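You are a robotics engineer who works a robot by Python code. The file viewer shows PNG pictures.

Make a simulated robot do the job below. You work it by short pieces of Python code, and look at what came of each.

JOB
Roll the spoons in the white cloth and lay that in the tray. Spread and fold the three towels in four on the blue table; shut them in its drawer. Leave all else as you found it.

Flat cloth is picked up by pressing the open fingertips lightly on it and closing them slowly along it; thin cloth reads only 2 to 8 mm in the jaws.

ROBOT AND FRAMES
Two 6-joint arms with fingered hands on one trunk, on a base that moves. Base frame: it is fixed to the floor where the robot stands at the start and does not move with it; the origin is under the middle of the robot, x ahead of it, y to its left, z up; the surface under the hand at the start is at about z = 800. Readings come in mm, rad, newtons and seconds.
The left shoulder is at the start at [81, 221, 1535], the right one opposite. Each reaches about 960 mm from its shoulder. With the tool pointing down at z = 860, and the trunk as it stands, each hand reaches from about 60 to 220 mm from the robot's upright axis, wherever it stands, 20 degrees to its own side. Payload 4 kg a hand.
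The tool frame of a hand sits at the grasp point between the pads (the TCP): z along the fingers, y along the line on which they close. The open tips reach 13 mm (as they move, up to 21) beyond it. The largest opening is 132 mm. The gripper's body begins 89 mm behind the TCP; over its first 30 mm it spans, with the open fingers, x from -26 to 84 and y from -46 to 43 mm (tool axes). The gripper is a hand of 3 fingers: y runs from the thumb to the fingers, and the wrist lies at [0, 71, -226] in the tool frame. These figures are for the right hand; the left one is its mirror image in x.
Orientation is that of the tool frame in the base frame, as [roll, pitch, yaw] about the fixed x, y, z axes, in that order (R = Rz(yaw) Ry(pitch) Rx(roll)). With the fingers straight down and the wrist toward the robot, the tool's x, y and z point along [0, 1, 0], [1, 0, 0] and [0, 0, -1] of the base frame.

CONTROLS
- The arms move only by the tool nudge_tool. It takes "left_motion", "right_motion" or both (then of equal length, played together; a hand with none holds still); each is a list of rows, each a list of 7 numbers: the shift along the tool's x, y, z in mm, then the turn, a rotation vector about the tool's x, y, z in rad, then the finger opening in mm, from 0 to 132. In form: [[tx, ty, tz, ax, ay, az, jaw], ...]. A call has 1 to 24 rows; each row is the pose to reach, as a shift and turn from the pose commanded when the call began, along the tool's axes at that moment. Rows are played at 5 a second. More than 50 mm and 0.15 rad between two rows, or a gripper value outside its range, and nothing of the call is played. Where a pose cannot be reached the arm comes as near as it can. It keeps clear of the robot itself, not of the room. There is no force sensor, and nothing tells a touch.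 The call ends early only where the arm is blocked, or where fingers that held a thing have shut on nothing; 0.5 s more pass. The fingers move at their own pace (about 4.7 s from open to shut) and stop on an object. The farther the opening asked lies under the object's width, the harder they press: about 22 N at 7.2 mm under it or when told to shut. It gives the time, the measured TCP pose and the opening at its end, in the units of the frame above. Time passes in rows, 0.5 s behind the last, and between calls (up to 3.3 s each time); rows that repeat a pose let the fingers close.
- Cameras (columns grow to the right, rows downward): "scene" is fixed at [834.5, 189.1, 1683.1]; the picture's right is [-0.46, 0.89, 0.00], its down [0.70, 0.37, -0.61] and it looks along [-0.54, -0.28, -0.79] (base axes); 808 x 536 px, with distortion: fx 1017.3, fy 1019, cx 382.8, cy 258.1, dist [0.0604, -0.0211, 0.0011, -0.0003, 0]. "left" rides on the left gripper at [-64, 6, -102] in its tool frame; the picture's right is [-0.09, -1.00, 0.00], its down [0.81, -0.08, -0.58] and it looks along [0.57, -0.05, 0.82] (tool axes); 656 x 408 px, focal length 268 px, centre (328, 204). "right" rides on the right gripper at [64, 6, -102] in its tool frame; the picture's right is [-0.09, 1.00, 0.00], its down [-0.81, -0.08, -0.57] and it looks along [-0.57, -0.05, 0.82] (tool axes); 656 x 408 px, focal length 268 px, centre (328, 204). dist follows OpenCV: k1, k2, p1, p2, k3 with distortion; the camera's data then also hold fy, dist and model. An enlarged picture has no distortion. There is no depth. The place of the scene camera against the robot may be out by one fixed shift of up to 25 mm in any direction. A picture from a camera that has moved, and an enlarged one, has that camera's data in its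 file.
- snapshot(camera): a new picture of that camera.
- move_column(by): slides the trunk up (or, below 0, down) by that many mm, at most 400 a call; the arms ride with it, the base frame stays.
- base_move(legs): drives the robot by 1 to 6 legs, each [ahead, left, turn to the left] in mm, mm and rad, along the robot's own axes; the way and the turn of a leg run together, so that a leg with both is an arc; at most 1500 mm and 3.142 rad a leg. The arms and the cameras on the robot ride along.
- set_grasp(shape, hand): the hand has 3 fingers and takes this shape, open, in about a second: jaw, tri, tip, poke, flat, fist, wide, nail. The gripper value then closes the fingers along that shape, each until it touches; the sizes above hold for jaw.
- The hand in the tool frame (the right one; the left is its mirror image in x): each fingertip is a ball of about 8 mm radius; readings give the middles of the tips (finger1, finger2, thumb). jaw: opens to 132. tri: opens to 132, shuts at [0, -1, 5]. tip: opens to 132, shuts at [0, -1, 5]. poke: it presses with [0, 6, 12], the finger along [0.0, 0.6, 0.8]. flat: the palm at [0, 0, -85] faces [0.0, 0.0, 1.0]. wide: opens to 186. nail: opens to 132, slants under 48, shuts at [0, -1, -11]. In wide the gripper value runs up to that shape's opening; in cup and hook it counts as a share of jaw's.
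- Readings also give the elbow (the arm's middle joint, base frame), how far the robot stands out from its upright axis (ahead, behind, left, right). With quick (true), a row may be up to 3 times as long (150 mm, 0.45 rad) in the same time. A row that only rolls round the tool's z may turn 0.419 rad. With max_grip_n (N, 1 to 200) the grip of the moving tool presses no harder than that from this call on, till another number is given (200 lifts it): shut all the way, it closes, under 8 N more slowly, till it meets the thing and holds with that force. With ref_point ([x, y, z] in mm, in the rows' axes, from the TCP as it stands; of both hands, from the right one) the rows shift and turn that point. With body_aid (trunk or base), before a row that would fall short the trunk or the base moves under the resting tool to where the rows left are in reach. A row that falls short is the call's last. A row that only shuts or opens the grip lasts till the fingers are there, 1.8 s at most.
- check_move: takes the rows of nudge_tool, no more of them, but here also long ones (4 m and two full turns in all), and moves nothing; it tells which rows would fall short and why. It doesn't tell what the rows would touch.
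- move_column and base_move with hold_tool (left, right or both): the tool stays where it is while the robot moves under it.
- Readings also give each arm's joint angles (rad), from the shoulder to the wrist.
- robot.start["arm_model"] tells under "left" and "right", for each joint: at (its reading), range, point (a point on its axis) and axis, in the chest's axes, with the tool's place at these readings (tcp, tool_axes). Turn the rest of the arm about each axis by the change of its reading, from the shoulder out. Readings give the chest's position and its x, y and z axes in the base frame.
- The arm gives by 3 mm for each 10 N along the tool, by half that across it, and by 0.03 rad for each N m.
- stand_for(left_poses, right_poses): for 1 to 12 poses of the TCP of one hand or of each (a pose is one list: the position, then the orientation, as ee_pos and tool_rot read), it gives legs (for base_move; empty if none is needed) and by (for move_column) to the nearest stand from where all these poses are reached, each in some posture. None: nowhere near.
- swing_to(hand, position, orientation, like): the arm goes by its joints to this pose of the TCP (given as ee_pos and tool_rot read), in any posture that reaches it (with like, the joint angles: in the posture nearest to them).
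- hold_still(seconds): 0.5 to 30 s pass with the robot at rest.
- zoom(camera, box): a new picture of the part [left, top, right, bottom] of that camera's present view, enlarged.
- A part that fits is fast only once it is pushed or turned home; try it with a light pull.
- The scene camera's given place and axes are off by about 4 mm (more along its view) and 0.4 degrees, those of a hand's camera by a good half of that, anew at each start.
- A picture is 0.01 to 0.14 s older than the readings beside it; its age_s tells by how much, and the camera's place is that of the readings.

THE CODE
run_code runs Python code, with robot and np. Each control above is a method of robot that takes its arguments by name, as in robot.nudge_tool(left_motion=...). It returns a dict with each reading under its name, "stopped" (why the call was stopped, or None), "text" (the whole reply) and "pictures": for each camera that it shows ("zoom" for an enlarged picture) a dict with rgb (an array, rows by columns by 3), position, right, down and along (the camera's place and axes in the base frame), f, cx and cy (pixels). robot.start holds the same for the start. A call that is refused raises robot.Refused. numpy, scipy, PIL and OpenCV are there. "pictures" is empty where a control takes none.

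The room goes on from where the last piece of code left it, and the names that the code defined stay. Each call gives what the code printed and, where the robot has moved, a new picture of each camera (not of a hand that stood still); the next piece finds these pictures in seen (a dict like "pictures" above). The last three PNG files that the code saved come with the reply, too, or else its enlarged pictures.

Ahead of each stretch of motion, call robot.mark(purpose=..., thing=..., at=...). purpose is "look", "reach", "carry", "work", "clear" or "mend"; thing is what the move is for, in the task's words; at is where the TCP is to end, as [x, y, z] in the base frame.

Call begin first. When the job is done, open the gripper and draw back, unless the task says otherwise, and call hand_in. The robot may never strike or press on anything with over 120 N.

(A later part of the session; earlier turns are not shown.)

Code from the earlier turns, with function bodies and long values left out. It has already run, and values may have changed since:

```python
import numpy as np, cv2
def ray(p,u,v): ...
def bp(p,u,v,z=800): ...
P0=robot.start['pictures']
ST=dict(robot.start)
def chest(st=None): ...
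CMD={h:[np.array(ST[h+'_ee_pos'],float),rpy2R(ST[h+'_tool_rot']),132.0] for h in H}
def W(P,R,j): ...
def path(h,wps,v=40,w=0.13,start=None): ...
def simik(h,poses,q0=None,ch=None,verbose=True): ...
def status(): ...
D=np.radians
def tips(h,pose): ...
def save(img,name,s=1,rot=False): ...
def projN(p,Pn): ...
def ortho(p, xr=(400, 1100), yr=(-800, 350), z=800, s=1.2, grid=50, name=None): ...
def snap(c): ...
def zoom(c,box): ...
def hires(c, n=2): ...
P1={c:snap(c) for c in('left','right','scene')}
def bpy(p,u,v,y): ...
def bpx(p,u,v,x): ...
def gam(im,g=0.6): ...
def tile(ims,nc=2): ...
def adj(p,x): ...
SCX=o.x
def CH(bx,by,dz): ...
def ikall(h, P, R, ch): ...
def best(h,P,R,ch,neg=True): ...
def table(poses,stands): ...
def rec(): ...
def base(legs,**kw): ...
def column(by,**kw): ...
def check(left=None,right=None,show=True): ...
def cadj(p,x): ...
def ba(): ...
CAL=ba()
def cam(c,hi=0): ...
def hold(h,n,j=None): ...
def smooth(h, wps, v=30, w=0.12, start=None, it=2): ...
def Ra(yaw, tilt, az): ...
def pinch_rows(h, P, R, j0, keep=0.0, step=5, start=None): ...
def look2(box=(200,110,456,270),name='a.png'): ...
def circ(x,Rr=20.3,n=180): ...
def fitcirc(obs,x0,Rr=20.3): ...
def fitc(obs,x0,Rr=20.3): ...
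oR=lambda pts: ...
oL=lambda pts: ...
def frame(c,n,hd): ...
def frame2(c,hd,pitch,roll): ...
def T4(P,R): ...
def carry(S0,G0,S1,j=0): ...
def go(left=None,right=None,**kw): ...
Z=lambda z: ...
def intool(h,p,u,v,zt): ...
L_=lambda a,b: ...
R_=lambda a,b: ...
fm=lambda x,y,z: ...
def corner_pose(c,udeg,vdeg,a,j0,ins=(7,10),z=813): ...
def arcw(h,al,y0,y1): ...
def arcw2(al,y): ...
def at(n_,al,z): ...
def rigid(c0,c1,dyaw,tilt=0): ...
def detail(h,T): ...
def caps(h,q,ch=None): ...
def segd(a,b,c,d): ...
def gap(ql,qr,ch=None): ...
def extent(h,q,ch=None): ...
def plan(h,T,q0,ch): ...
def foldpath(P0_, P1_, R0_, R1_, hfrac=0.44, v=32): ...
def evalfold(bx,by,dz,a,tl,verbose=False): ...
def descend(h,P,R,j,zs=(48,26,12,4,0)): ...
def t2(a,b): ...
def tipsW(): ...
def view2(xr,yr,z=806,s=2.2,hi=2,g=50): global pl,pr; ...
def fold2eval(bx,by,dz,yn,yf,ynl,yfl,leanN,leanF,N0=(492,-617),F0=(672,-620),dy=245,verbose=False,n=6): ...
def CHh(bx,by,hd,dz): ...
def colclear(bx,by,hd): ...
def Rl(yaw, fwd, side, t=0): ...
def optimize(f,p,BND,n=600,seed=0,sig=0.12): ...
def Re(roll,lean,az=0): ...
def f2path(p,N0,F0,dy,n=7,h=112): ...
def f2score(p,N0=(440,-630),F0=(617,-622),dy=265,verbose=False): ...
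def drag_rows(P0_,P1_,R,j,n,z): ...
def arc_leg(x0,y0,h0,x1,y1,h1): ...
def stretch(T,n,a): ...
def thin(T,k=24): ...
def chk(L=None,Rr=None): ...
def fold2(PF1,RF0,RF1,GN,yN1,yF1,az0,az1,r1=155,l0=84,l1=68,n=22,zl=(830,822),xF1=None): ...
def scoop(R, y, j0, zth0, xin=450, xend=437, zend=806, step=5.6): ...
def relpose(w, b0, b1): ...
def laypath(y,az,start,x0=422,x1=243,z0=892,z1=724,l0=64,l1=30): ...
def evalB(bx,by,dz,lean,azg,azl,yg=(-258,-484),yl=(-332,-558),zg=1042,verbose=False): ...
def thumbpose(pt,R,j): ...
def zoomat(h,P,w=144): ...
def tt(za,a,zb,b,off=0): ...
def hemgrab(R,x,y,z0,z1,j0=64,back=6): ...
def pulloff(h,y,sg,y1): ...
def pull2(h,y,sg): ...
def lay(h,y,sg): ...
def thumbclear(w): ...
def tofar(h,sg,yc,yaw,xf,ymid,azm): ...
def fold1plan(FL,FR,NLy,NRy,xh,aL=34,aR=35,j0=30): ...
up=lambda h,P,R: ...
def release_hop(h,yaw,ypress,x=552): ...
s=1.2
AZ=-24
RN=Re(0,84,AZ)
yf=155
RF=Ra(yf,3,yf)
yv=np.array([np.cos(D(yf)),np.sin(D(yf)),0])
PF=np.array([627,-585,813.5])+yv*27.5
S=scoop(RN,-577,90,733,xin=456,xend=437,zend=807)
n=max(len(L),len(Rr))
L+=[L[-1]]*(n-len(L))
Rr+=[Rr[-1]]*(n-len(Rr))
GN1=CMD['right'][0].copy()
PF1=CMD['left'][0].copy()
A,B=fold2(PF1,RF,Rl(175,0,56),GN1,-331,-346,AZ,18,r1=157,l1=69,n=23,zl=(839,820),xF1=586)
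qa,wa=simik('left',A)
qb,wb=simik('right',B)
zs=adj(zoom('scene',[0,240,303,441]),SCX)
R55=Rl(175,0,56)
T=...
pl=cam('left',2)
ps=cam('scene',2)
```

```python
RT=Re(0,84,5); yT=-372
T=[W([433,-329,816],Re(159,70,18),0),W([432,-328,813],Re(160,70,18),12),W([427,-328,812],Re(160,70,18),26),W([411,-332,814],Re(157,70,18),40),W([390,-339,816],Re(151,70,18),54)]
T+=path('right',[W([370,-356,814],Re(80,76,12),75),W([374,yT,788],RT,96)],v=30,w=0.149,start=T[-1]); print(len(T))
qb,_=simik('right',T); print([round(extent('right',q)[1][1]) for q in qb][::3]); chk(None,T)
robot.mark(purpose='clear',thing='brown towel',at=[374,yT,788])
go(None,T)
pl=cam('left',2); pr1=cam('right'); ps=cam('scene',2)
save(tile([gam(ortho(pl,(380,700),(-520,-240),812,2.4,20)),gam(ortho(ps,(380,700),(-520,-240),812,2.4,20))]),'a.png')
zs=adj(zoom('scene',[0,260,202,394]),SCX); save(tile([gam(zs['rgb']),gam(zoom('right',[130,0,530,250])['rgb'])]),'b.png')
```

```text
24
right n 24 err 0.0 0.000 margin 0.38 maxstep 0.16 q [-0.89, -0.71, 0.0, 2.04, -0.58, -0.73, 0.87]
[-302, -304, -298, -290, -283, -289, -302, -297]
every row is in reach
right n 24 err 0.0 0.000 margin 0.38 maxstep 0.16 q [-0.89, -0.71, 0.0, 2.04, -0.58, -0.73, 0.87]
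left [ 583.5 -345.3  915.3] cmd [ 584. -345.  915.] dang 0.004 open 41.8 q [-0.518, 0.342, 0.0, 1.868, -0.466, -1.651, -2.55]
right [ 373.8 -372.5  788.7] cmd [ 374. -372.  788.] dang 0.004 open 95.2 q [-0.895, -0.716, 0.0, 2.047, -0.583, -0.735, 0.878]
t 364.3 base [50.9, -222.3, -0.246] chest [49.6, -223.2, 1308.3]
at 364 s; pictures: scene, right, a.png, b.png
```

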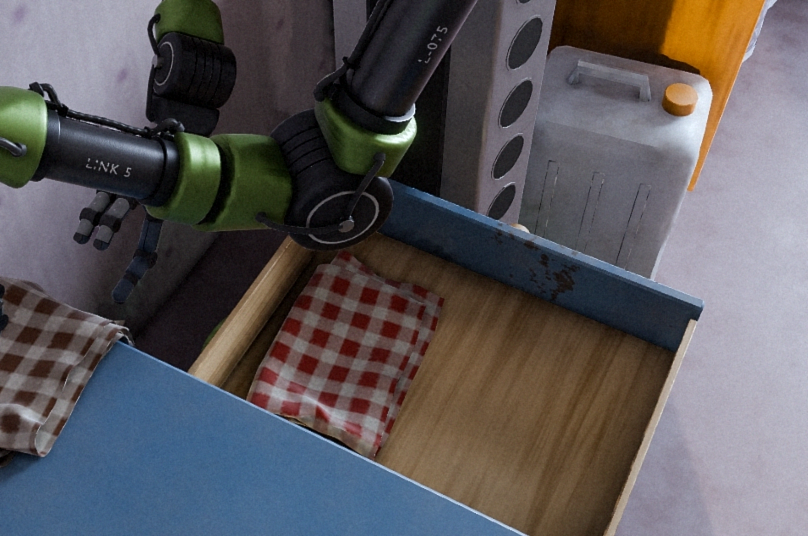

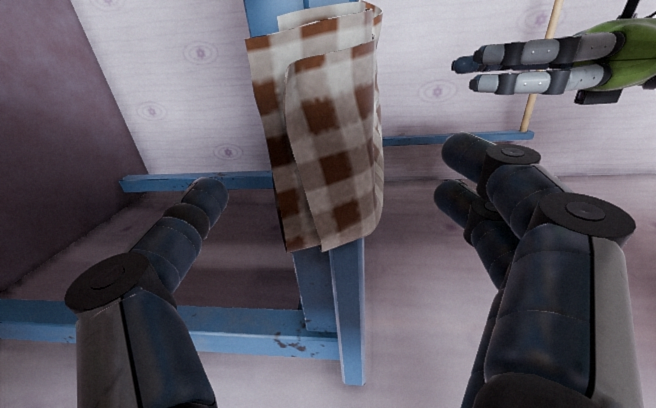

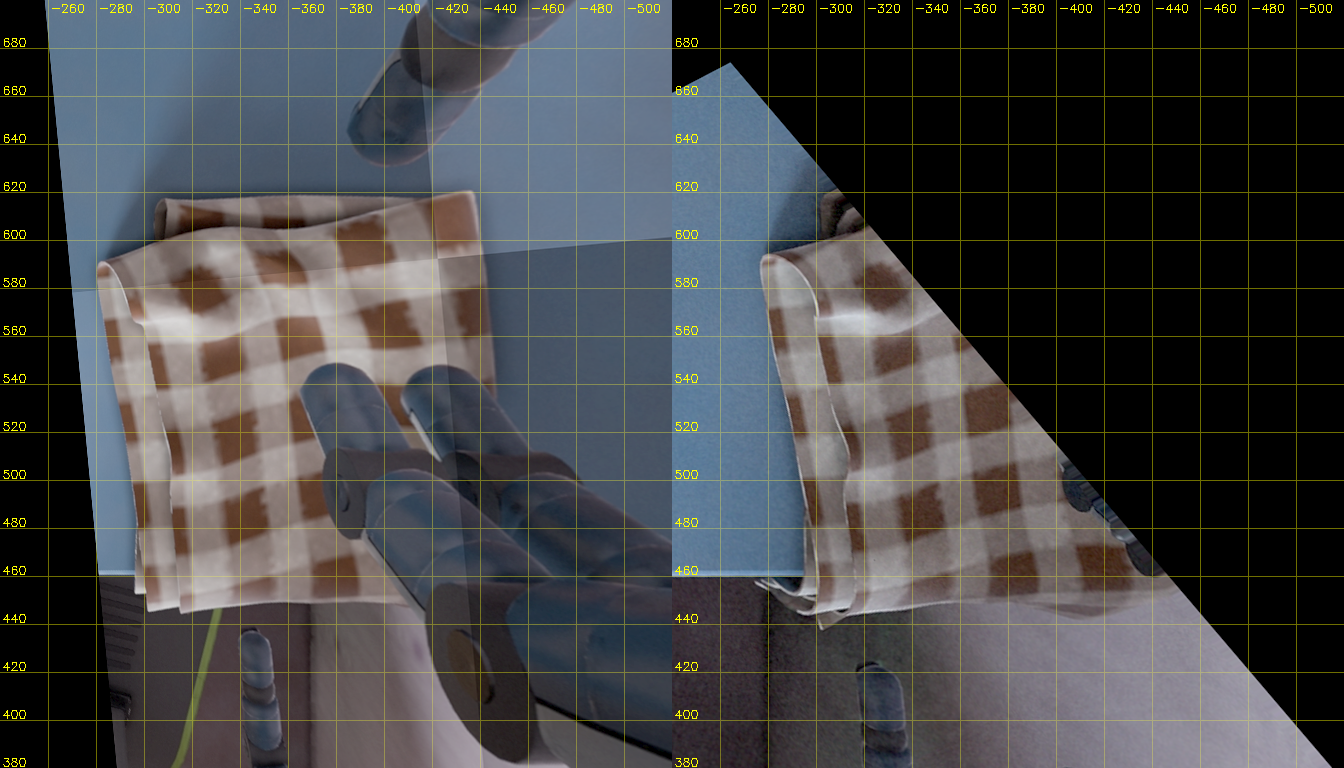

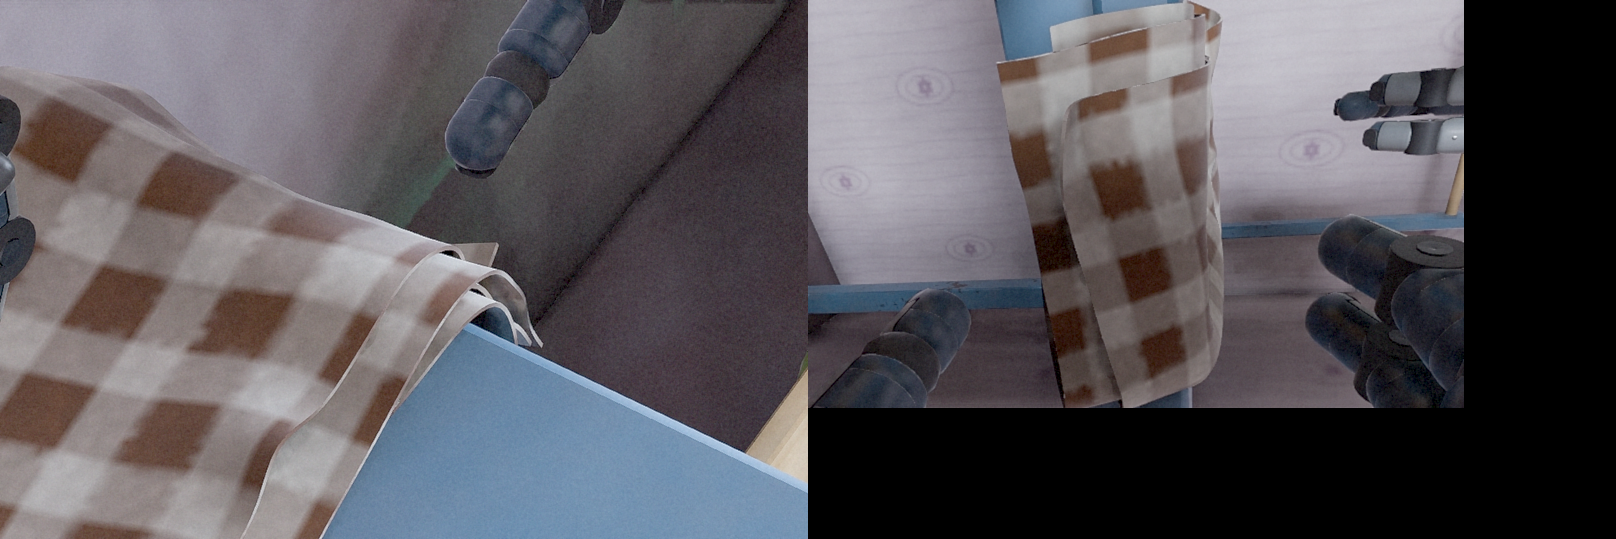

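```python
for nm,uv in [('T near',(246,38)),('T mid',(268,150)),('T far',(286,250)),('B near',(288,65)),('B mid',(295,170)),('B far',(322,250))]:
    print(nm,bpx(pr1,*uv,432),bpx(pr1,*uv,445))
ps=cam('scene'); print([bp(ps,u,v,0).round() for u,v in [(807,535),(807,300),(807,100),(700,535)]])
save(tile([gam(P0['left']['rgb']),gam(P1['left']['rgb'])]),'a.png',1.2)
p0=cadj(P0['left'],CAL['left']); save(gam(ortho(p0,(-100,1100),(100,900),800,0.8,100)),'b.png')
```

```text
T near [ 432.   -310.31  741.98] [ 445.   -309.56  737.04]
T mid [ 432.   -372.93  741.63] [ 445.   -377.14  736.66]
T far [ 432.   -456.98  739.79] [ 445.   -467.86  734.67]
B near [ 432.   -324.96  762.97] [ 445.   -325.36  759.68]
B mid [ 432.   -387.65  757.62] [ 445.   -393.03  753.92]
B far [ 432.   -456.71  769.41] [ 445.   -467.56  766.64]
[array([-119.,  513.,    0.]), array([-607.,  400.,    0.]), array([-1176.,   264.,     0.]), array([-33., 355.,   0.])]
at 364 s; pictures: a.png, b.png
```

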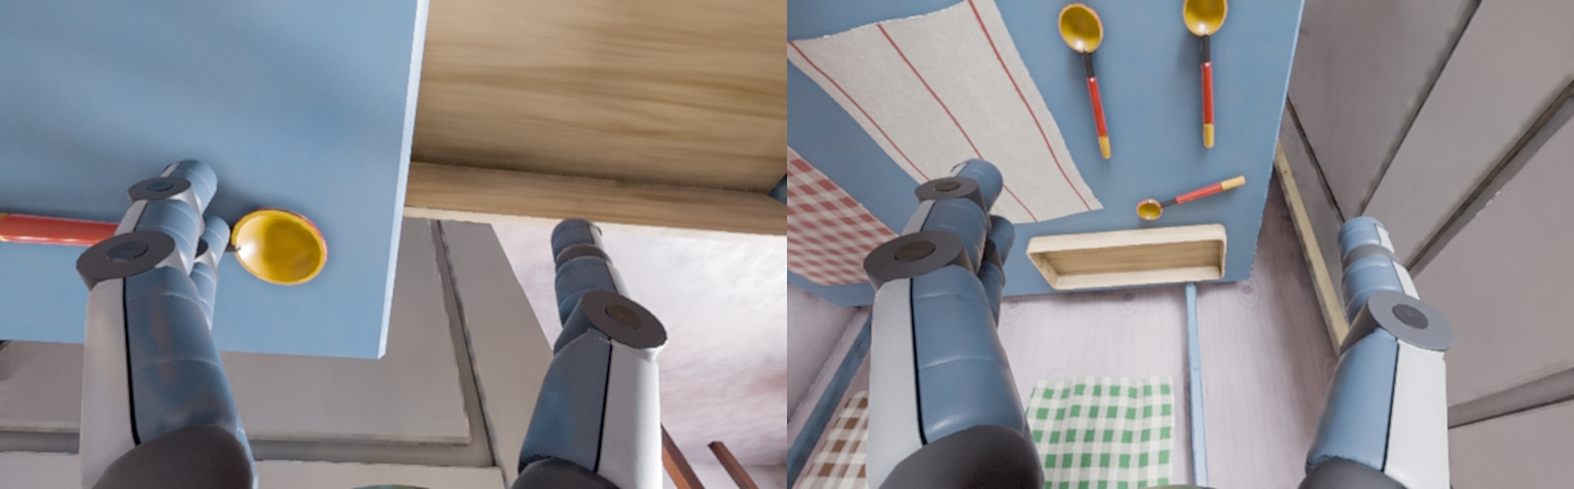

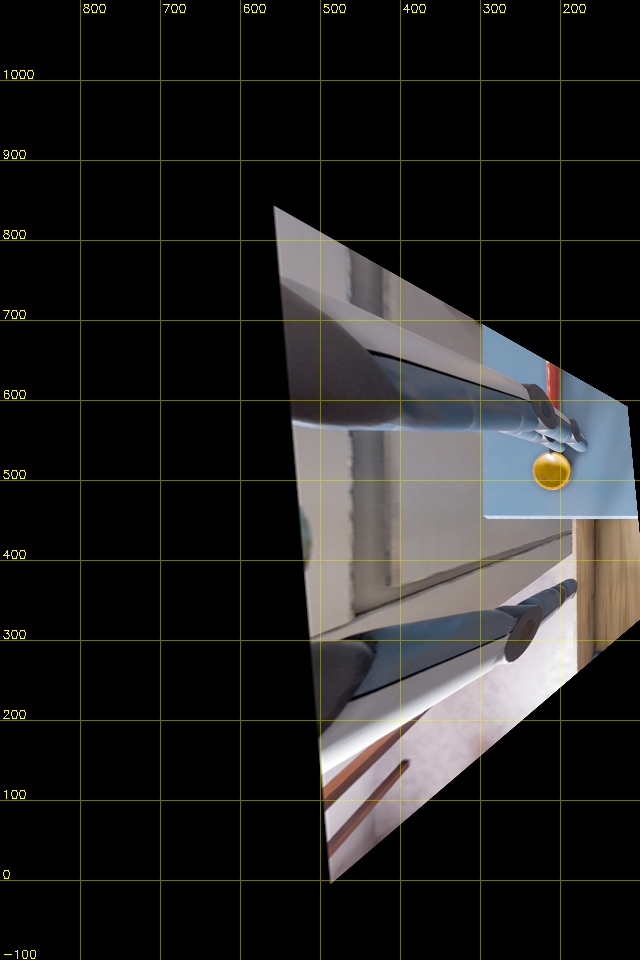

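```python
def scoop(R,y,j0,zth0,xin=450,xend=437,zend=806,step=5.6):
    out=[]; js=list(np.arange(j0,0,-step))+[0,0]; z0=zth0+j0/2+8.5
    for j in js:
        s=min(1,(j0-j)/(j0*0.9)); z=z0+(zend-z0)*s; off=R@np.array([0,-(j/2+8.5),4]); zt=z+off[2]
        xt=np.interp(zt,[746,764,780],[xin,441,xend]); out.append(W([xt-off[0],y,z],R,j))
    return out
b0=ST['robot x, y, heading']; b1=(-66,-14,0)
S=scoop(RT,-376,96,721,xin=456)
Rr=path('right',[W([400,-374,S[0][0][2]],RT,96),S[0]],v=22)+S[1:]
parkL=relpose(W([545,288,975],Re(0,88,0),44),b1,b0); print(parkL[0])
Lp=smooth('left',[W([620,-230,950],Re(-100,32,-14),44),W(parkL[0]+[-10,-25,0],Re(-35,68,-14),44),parkL],v=35,w=0.145)
n=max(len(Rr),len(Lp)); Rr+= [Rr[-1]]*(n-len(Rr)); Lp=stretch(Lp,n,CMD['left']); print(n,[round(thumbclear(w)) for w in Rr])
qa,_=simik('left',Lp); qb,_=simik('right',Rr); chk(Lp,Rr)
lift=smooth('right',[W([440,-376,850],Re(0,84,5),0),W([470,-376,935],Re(0,84,0),0),W([505,-366,1010],Re(0,84,-4),0)],v=26,w=0.1,start=Rr[-1])
ql,_=plan('right',lift,qb[-1],chest()); w=relpose(lift[-1],b0,b1); ch=CH(b1[0],b1[1],-226); print(w[0])
def laydrawer(y,az,start,zf=688,x1=243):
    return smooth('right',[W([410,y,985],Re(0,80,az+2),0),W([400,y,zf+245],Re(0,74,az+2),0),W([390,y,zf+192],Re(0,64,az),0),W([350,y,zf+130],Re(0,52,az),0),W([290,y,zf+66],Re(0,38,az),0),W([x1+3,y,zf+33],Re(0,30,az),0)],v=24,w=0.1,start=start)
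T=laydrawer(110,10,w); q,ww=plan('right',T,ql[-1],ch); print(ww,np.round(q[-1],2),[round(gap(qa[-1],x,ch)[0]) for x in q],extent('left',qa[-1],ch)[1],extent('right',q[-1],ch)[1])
```

```text
[717.05 -78.19 975.  ]
24 [58, 45, 26, 7, 7, 7, 7, 7, 7, 7, 9, -6, -3, 1, 3, 4, 6, 6, 6, 6, 6, 6, 6, 6]
left n 24 err 0.0 0.000 margin 0.21 maxstep 0.11 q [0.26, -0.1, 0.0, 2.14, 0.2, -1.23, -0.24]
right n 24 err 0.0 0.000 margin 0.48 maxstep 0.11 q [-0.64, -0.59, 0.0, 2.05, -0.31, -0.74, 0.46]
every row is in reach
[ 409.42  -42.79 1010.  ]
[np.float64(0.0018076812409092823), np.float64(4.687580402857678e-06), np.float64(0.14668700392935952), np.float64(0.07263961481640102)] [-1.08 -0.    0.    1.74  0.14 -1.84  0.93] [180, 160, 139, 119, 100, 82, 69, 64, 64, 67, 69, 72, 76, 77, 74, 70, 67, 63, 60, 56, 53, 50, 46, 43] [ 565.11  356.39 1353.72] [ 296.17  186.87 1353.72]
at 364 s; pictures: scene
```

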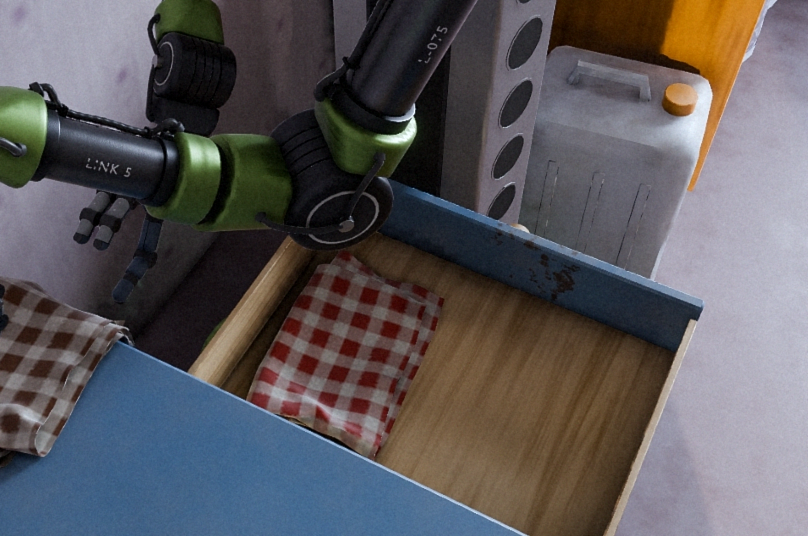

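```python
p1=cadj(P1['left'],CAL['left'])
for uv in [(415,135),(440,215),(460,285)]: print('strip',bpx(p1,*uv,1100),bpx(p1,*uv,1060))
# horizontal groove on the unit seen from two places
def ray_(p,u,v): return ray(p,u,v)
p0=cadj(P0['left'],CAL['left'])
for y in (330,370,410,450):
    print(y,'P0 groove',bpy(p0,250,378,y).round(),bpy(p0,400,385,y).round(),'P0 front edge',bpy(p0,412,190,y).round(),'P1 grooves',bpy(p1,553,345,y).round(),bpy(p1,650,325,y).round(),bpy(p1,515,235,y).round(),bpy(p1,650,75,y).round())
```

```text
strip [1100.    492.66  329.79] [1060.    474.66  377.93]
strip [1100.    483.25  714.87] [1060.    465.79  741.18]
strip [1100.    473.16  935.42] [1060.    456.27  949.22]
330 P0 groove [500. 330. 846.] [388. 330. 847.] P0 front edge [302. 330. 558.] P1 grooves [ 634.  330. 1146.] [ 554.  330. 1150.] [ 614.  330. 1061.] [ 472.  330. 1055.]
370 P0 groove [506. 370. 830.] [374. 370. 831.] P0 front edge [273. 370. 490.] P1 grooves [ 696.  370. 1137.] [ 595.  370. 1142.] [ 671.  370. 1030.] [ 492.  370. 1023.]
410 P0 groove [513. 410. 814.] [361. 410. 815.] P0 front edge [244. 410. 422.] P1 grooves [ 758.  410. 1129.] [ 636.  410. 1135.] [ 728.  410. 1000.] [512. 410. 991.]
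450 P0 groove [519. 450. 798.] [347. 450. 799.] P0 front edge [214. 450. 354.] P1 grooves [ 820.  450. 1120.] [ 677.  450. 1127.] [785. 450. 969.] [532. 450. 959.]
at 364 s; pictures: none, as the robot has not moved
```

```python
robot.mark(purpose='reach',thing='brown towel, folded packet',at=S[-1][0].tolist())
go(Lp,Rr,max_grip_n=22); tipsW()
z0=gam(zoom('right',[130,50,530,300])['rgb'])
t=np.array(ST['right_fingertips']); d=(t[0,1]+t[1,1])/2-t[2,1]; print('tip gap',d)
assert ST['right_opening']>2 or d>13.5
robot.mark(purpose='carry',thing='brown towel, folded packet',at=[246,110,722])
go(None,lift); tipsW()
save(tile([z0,gam(zoom('right',[0,0,530,330])['rgb'])]),'b.png')
```

```text
left n 24 err 0.0 0.000 margin 0.21 maxstep 0.11 q [0.26, -0.1, 0.0, 2.14, 0.2, -1.23, -0.24]
right n 24 err 0.0 0.000 margin 0.48 maxstep 0.11 q [-0.64, -0.59, 0.0, 2.05, -0.31, -0.74, 0.46]
left [716.6 -79.  975.8] cmd [717.05 -78.19 975.  ] dang 0.005 open 41.8 q [0.251, -0.106, 0.0, 2.152, 0.195, -1.225, -0.234]
right [ 433.4 -376.5  806.4] cmd [ 433.92 -376.    806.  ] dang 0.005 open 0.0 q [-0.637, -0.597, 0.0, 2.053, -0.314, -0.733, 0.454]
t 370.5 base [50.9, -222.3, -0.246] chest [49.4, -221.9, 1308.3]
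left 41.8 [[-12.0, 29.6, 6.6], [11.8, 30.0, 5.2], [-0.4, -31.5, 5.0]] [[721.0, -92.5, 1005.2], [725.4, -69.0, 1005.6], [720.4, -80.4, 944.2]]
right 0.0 [[11.0, 6.4, 5.9], [-12.3, 8.3, 6.8], [-0.1, -9.2, 6.5]] [[438.9, -364.9, 812.1], [442.1, -388.0, 814.0], [438.9, -376.1, 796.6]]
tip gap 16.55
right n 10 err 0.0 0.000 margin 0.12 maxstep 0.08 q [-0.69, -0.26, 0.0, 2.45, -0.35, -1.5, 0.41]
left [716.7 -78.7 975.8] cmd [717.05 -78.19 975.  ] dang 0.005 open 41.8 q [0.251, -0.106, 0.0, 2.154, 0.197, -1.225, -0.234]
right [ 504.6 -366.4 1010.4] cmd [ 505. -366. 1010.] dang 0.004 open 0.0 q [-0.695, -0.265, 0.0, 2.459, -0.347, -1.501, 0.414]
t 373.1 base [50.9, -222.3, -0.246] chest [49.9, -221.7, 1308.3]
left 41.8 [[-12.0, 29.6, 6.6], [11.8, 30.0, 5.2], [-0.4, -31.5, 5.0]] [[721.1, -92.2, 1005.2], [725.5, -68.7, 1005.6], [720.5, -80.1, 944.2]]
right 0.0 [[11.0, 6.4, 5.9], [-12.3, 8.3, 6.8], [0.8, -8.3, 4.6]] [[511.9, -355.9, 1016.1], [511.4, -379.2, 1017.9], [508.3, -365.8, 1001.7]]
at 373 s; pictures: scene, right, left, b.png
```

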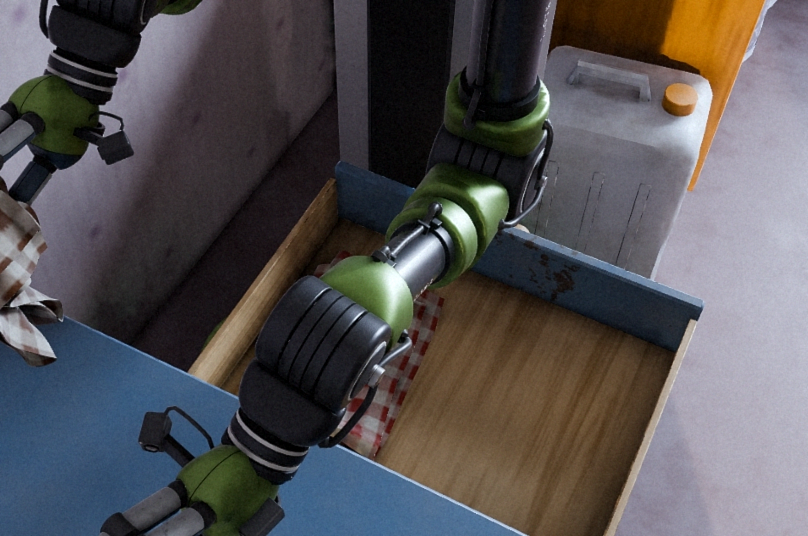

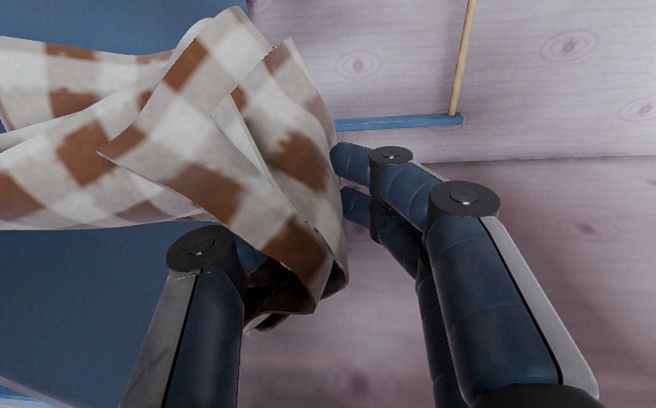

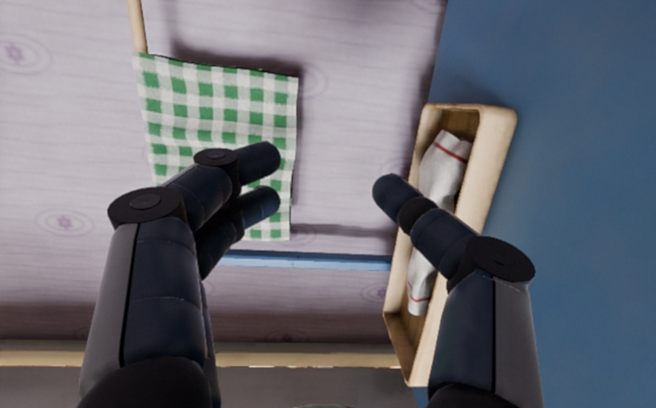

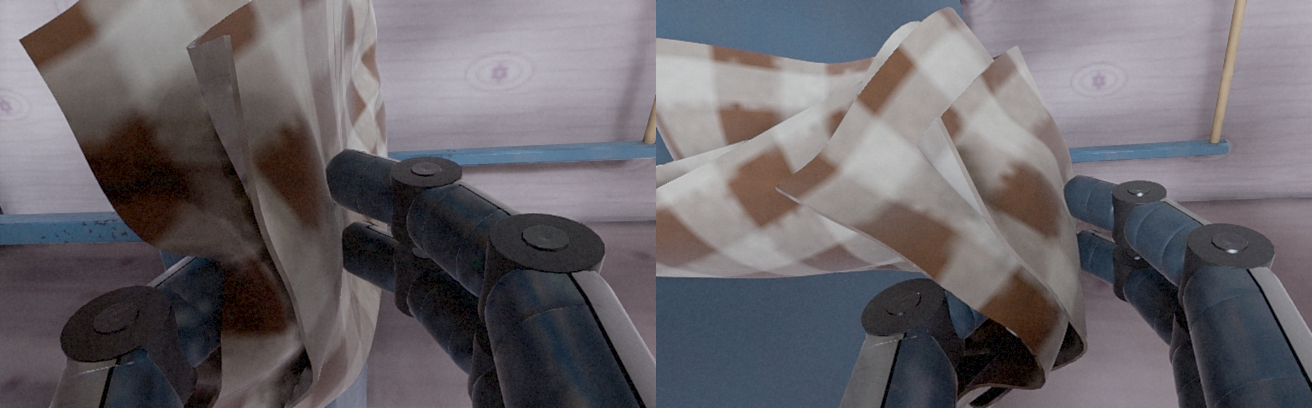

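```python
gA=cadj(zoom('left',[220,45,380,145]),CAL['left']); gB=cadj(zoom('left',[210,165,370,265]),CAL['left'])
b0=ST['robot x, y, heading']
base([arc_leg(*b0,-62,-14,0)]); CMD['right'][2]=0; CMD['left'][2]=44
status(); save(tile([gam(gA['rgb']),gam(gB['rgb'])]),'a.png',1.2)
T=laydrawer(110,10,CMD['right']); chk(None,T); print([round(gap(np.array(ST['left_joint angles']),b)[0]) for b in simik('right',T)[0]])
```

```text
base None [-65.7, -14.6, -0.004]
left [548.4 289.1 975.4] cmd [548.4 289.1 975.4] dang 0.000 open 41.8 q [0.251, -0.106, 0.0, 2.152, 0.197, -1.225, -0.234]
right [ 412.6  -41.5 1009.9] cmd [ 412.6  -41.5 1009.9] dang 0.000 open 0.0 q [-0.693, -0.265, 0.0, 2.457, -0.347, -1.499, 0.414]
t 376.8 base [-65.7, -14.6, -0.004] chest [-63.8, -11.8, 1308.3]
every row is in reach
right n 24 err 0.0 0.000 margin 0.15 maxstep 0.06 q [-1.07, -0.0, 0.0, 1.74, 0.14, -1.84, 0.93]
[178, 158, 137, 117, 98, 80, 69, 66, 66, 69, 72, 75, 79, 77, 74, 71, 68, 64, 60, 57, 55, 51, 49, 45]
at 377 s; pictures: scene, right, left, a.png
```

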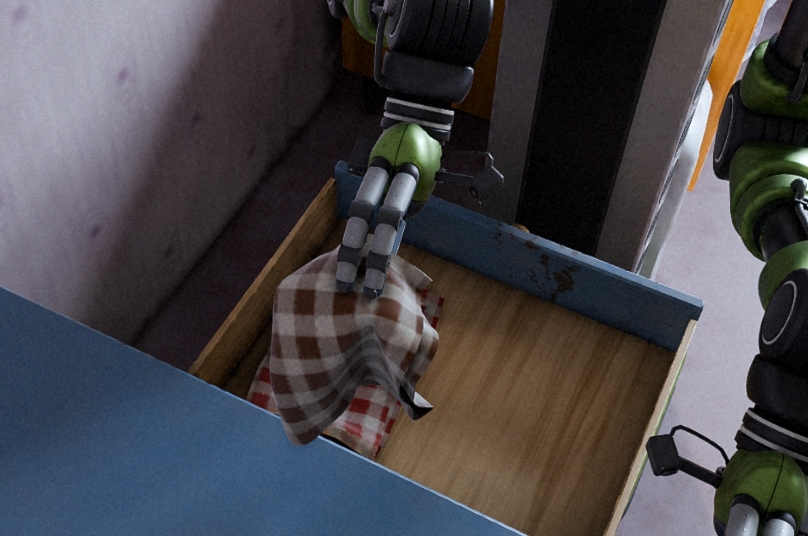

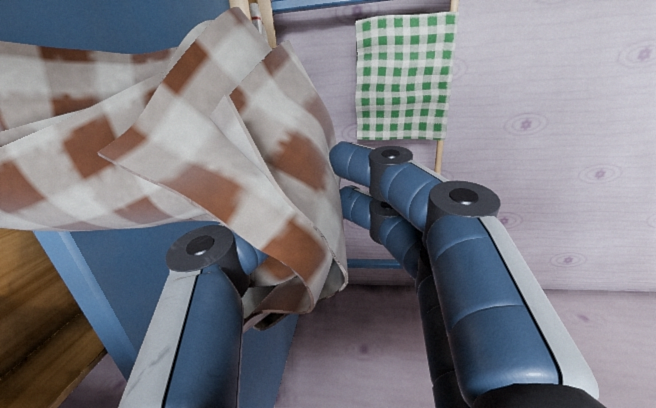

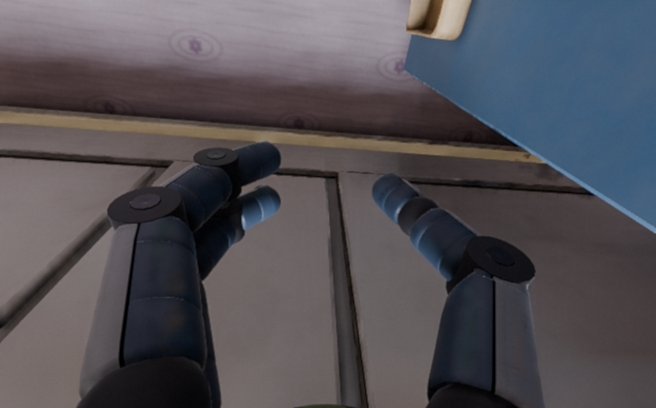

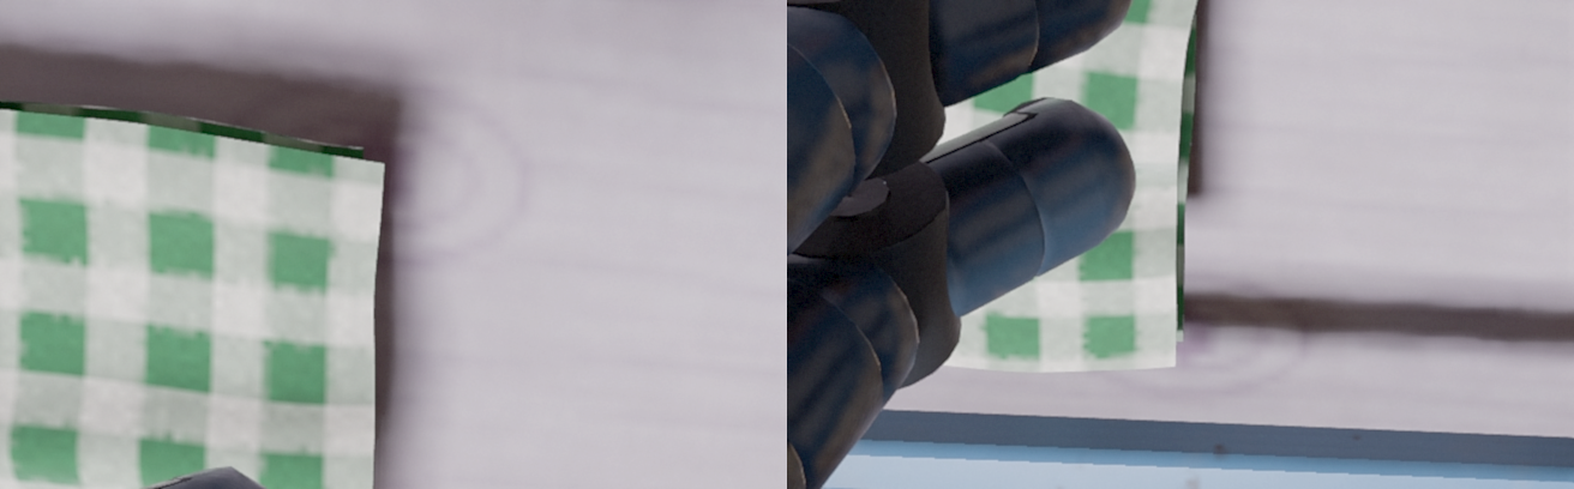

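```python
y=99; T=laydrawer(y,9,CMD['right'])
go(None,T)
zs=adj(zoom('scene',[330,230,734,498]),SCX); z1=gam(zoom('right',[0,0,656,408])['rgb'])
save(tile([gam(zs['rgb']),z1]),'b.png'); tipsW()
```

```text
right n 23 err 0.0 0.000 margin 0.16 maxstep 0.06 q [-1.06, -0.03, 0.0, 1.76, 0.14, -1.84, 0.93]
left [548.  289.7 975.6] cmd [548.4 289.1 975.4] dang 0.003 open 41.8 q [0.251, -0.106, 0.0, 2.154, 0.197, -1.225, -0.234]
right [245.8  99.4 721.6] cmd [246.  99. 721.] dang 0.000 open 0.0 q [-1.065, -0.031, 0.0, 1.772, 0.141, -1.845, 0.939]
t 385.8 base [-65.7, -14.6, -0.004] chest [-64.1, -10.9, 1308.3]
left 41.8 [[-12.0, 29.6, 6.6], [11.8, 30.0, 5.2], [-0.4, -31.5, 5.0]] [[555.6, 277.8, 1005.0], [554.1, 301.5, 1005.4], [552.0, 289.3, 944.0]]
right 0.0 [[11.0, 6.4, 5.9], [-12.3, 6.7, 6.0], [0.5, -9.8, 6.8]] [[252.5, 111.6, 719.7], [256.4, 88.6, 719.8], [240.7, 99.1, 710.8]]
at 386 s; pictures: scene, right, b.png
```

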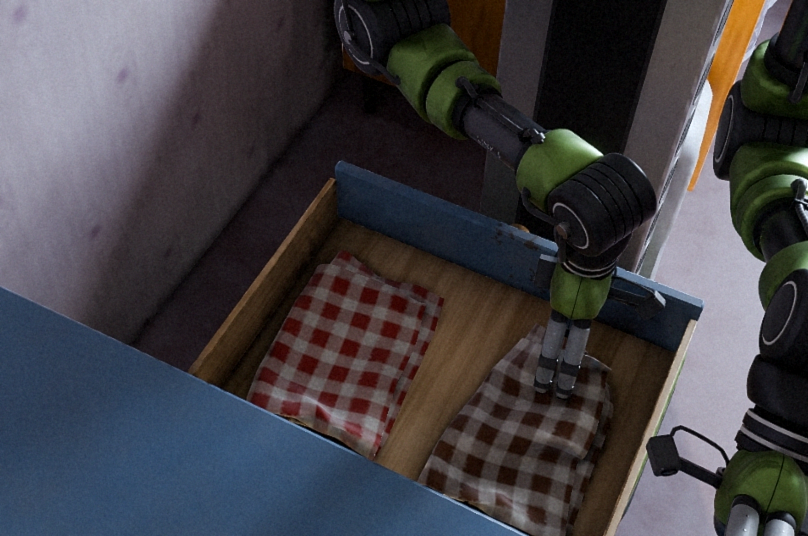

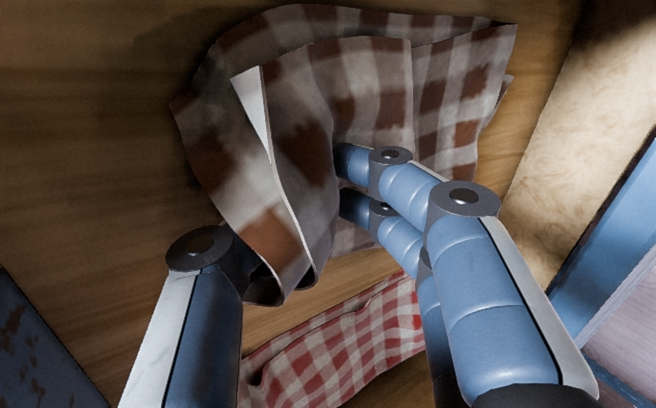

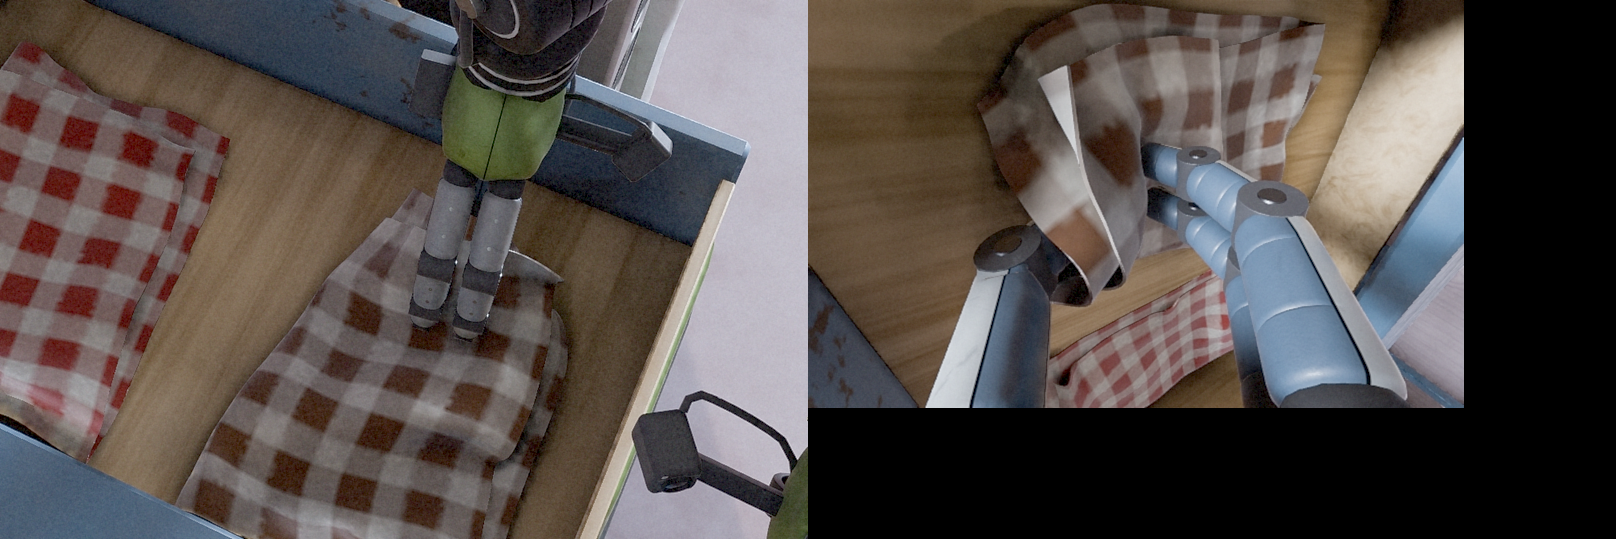

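```python
y=99; Rd=Re(0,30,9)
T=[W([246,y,720],Rd,0)]+[W([247-j*0.06,y,705.5+(j/2+8.5)*0.5],Rd,j) for j in np.arange(6,85,6)]
T2=smooth('right',[W([238,y,755],Re(0,32,9),84),W([250,y,815],Re(0,44,9),84),W([330,y-20,880],Re(0,64,6),84)],start=T[-1])
print(len(T),len(T2))
chk(None,T+T2)
```

```text
15 8
every row is in reach
at 386 s; pictures: scene
```

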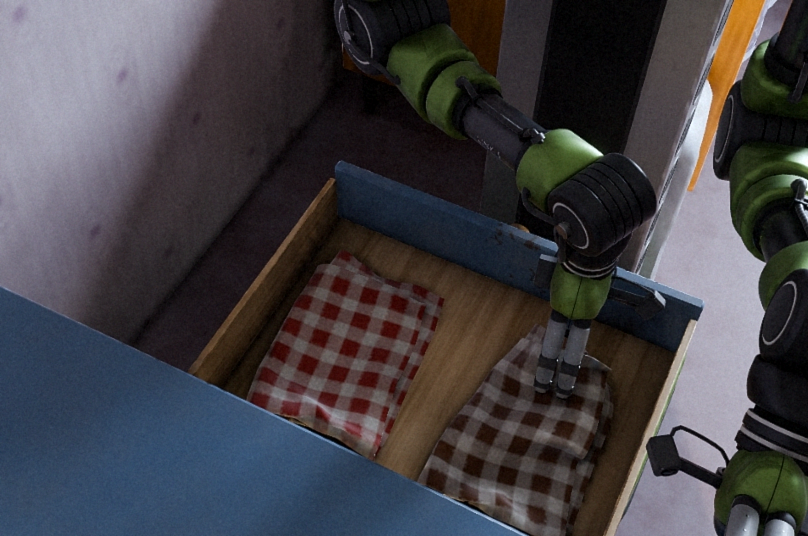

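```python
robot.mark(purpose='clear',thing='brown towel',at=[330,79,880])
r=go(None,T+T2)
```

```text
right n 23 err 0.0 0.000 margin 0.09 maxstep 0.07 q [-1.11, -0.1, 0.0, 2.1, -0.36, -1.76, 0.89]
left [548.  289.7 975.5] cmd [548.4 289.1 975.4] dang 0.003 open 41.8 q [0.251, -0.106, 0.0, 2.154, 0.197, -1.225, -0.234]
right [329.7  79.6 880.2] cmd [330.  79. 880.] dang 0.004 open 84.0 q [-1.119, -0.096, 0.0, 2.107, -0.363, -1.766, 0.902]
t 391.2 base [-65.7, -14.6, -0.004] chest [-64.1, -10.9, 1308.3]
at 391 s; pictures: scene, right
```

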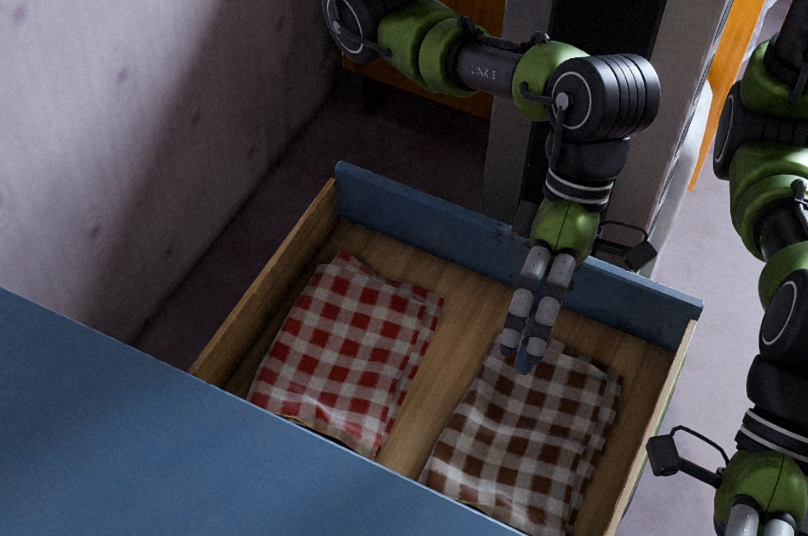

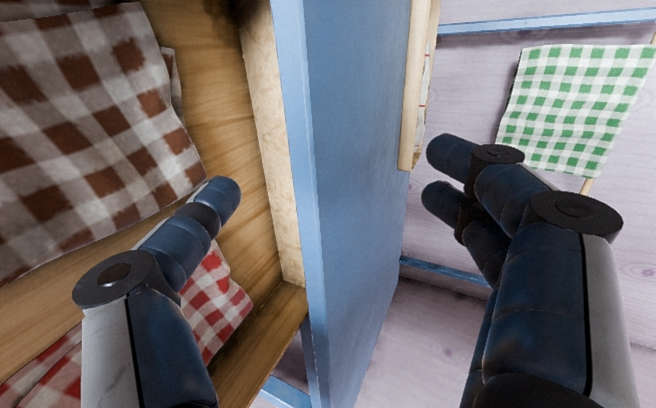

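```python
za=zoomat('left',[1030,-10,1100],220); zb=zoomat('right',[1030,-10,1100],220)
save(tile([gam(za['rgb']),gam(zb['rgb'])]),'a.png'); print(za['position'],zb['position'],s)
```

```text
[445.14 222.41 984.63] [234.63 132.36 928.73] 1.2
at 391 s; pictures: a.png
```

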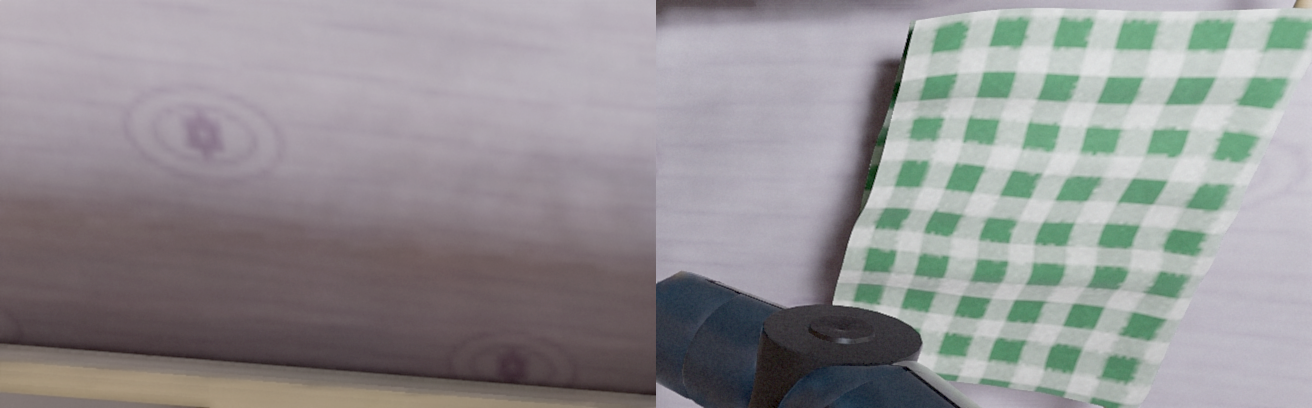

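```python
RgL=Re(0,115,-8); RgR=Re(0,115,8)
b0=(-65.7,-14.6,-0.004); b1=(84,-10,0)
wl=relpose(W([935,103,1008],RgL,60),b1,b0); wr=relpose(W([935,-123,1008],RgR,60),b1,b0)
print(wl[0],wr[0],colclear(84,-10,0))
Rr=smooth('right',[W([470,-10,950],Re(0,85,7),74),wr],v=38,w=0.12)
L=stretch(smooth('left',[W([640,220,995],Re(0,100,-4),52),wl],v=30,w=0.1),len(Rr),CMD['left'])
print(len(L),len(Rr),check(L,Rr))
ql,_=simik('left',L,verbose=False); qr,_=simik('right',Rr,verbose=False)
print([round(gap(a,b)[0]) for a,b in zip(ql,qr)])
chk(L,Rr)
```

```text
[ 785.75   95.   1008.  ] [ 784.84 -131.   1008.  ] 26.0
left n 15 err 0.0 0.000 margin 0.46 maxstep 0.10 q [-0.15, 0.47, 0.0, 1.17, -0.02, -0.33, 0.02]
right n 15 err 0.0 0.000 margin 0.32 maxstep 0.16 q [-0.13, 0.46, 0.0, 1.18, 0.02, -0.33, -0.02]
15 15 True
[88, 102, 113, 124, 123, 122, 121, 120, 121, 111, 102, 94, 88, 84, 82]
every row is in reach
at 391 s; pictures: scene
```

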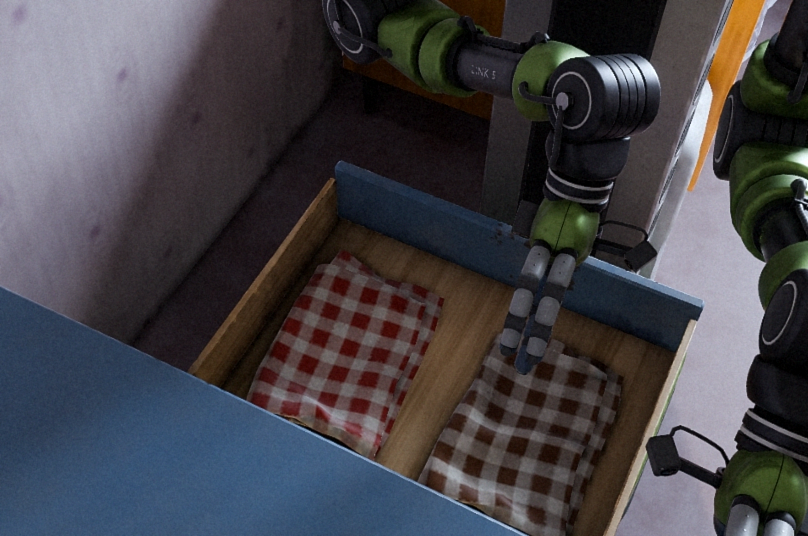

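```python
robot.mark(purpose='reach',thing='green towel',at=[935,-123,1008])
r=go(L,Rr)
print(ST.get('left_elbow'),ST.get('right_elbow'))
bx=ST['robot x, y, heading']; 
r=base([arc_leg(bx[0],bx[1],bx[2],84,-10,0)])
CMD['left'][2]=60; CMD['right'][2]=60
status()
zl1=zoomat('left',[1025,100,1020],144); zr1=zoomat('right',[1025,-120,1020],144)
save(tile([gam(zl1['rgb']),gam(zr1['rgb'])]),'a.png')
```

```text
left n 15 err 0.0 0.000 margin 0.46 maxstep 0.10 q [-0.15, 0.47, 0.0, 1.17, -0.02, -0.33, 0.02]
right n 15 err 0.0 0.000 margin 0.32 maxstep 0.16 q [-0.13, 0.46, 0.0, 1.18, 0.02, -0.33, -0.02]
left [ 786.2   95.9 1008.4] cmd [ 785.75   95.   1008.  ] dang 0.003 open 58.9 q [-0.147, 0.454, 0.0, 1.203, -0.01, -0.346, 0.009]
right [ 784.6 -131.6 1008.3] cmd [ 784.84 -131.   1008.  ] dang 0.003 open 61.0 q [-0.131, 0.445, 0.0, 1.215, 0.012, -0.346, -0.012]
t 395.5 base [-65.7, -14.6, -0.004] chest [-61.5, -11.8, 1308.3]
[211.0, 180.0, 988.0] [208.0, -207.0, 986.0]
base None [83.1, -5.3, 0.002]
left [ 935.6  103.9 1008.6] cmd [ 935.6  103.9 1008.6] dang 0.000 open 58.9 q [-0.147, 0.452, 0.0, 1.204, -0.01, -0.346, 0.009]
right [ 935.  -123.6 1008.8] cmd [ 935.  -123.6 1008.8] dang 0.000 open 61.0 q [-0.131, 0.445, 0.0, 1.215, 0.01, -0.346, -0.01]
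t 397.9 base [83.1, -5.3, 0.002] chest [88.5, -6.5, 1308.3]
at 398 s; pictures: scene, right, left, a.png
```

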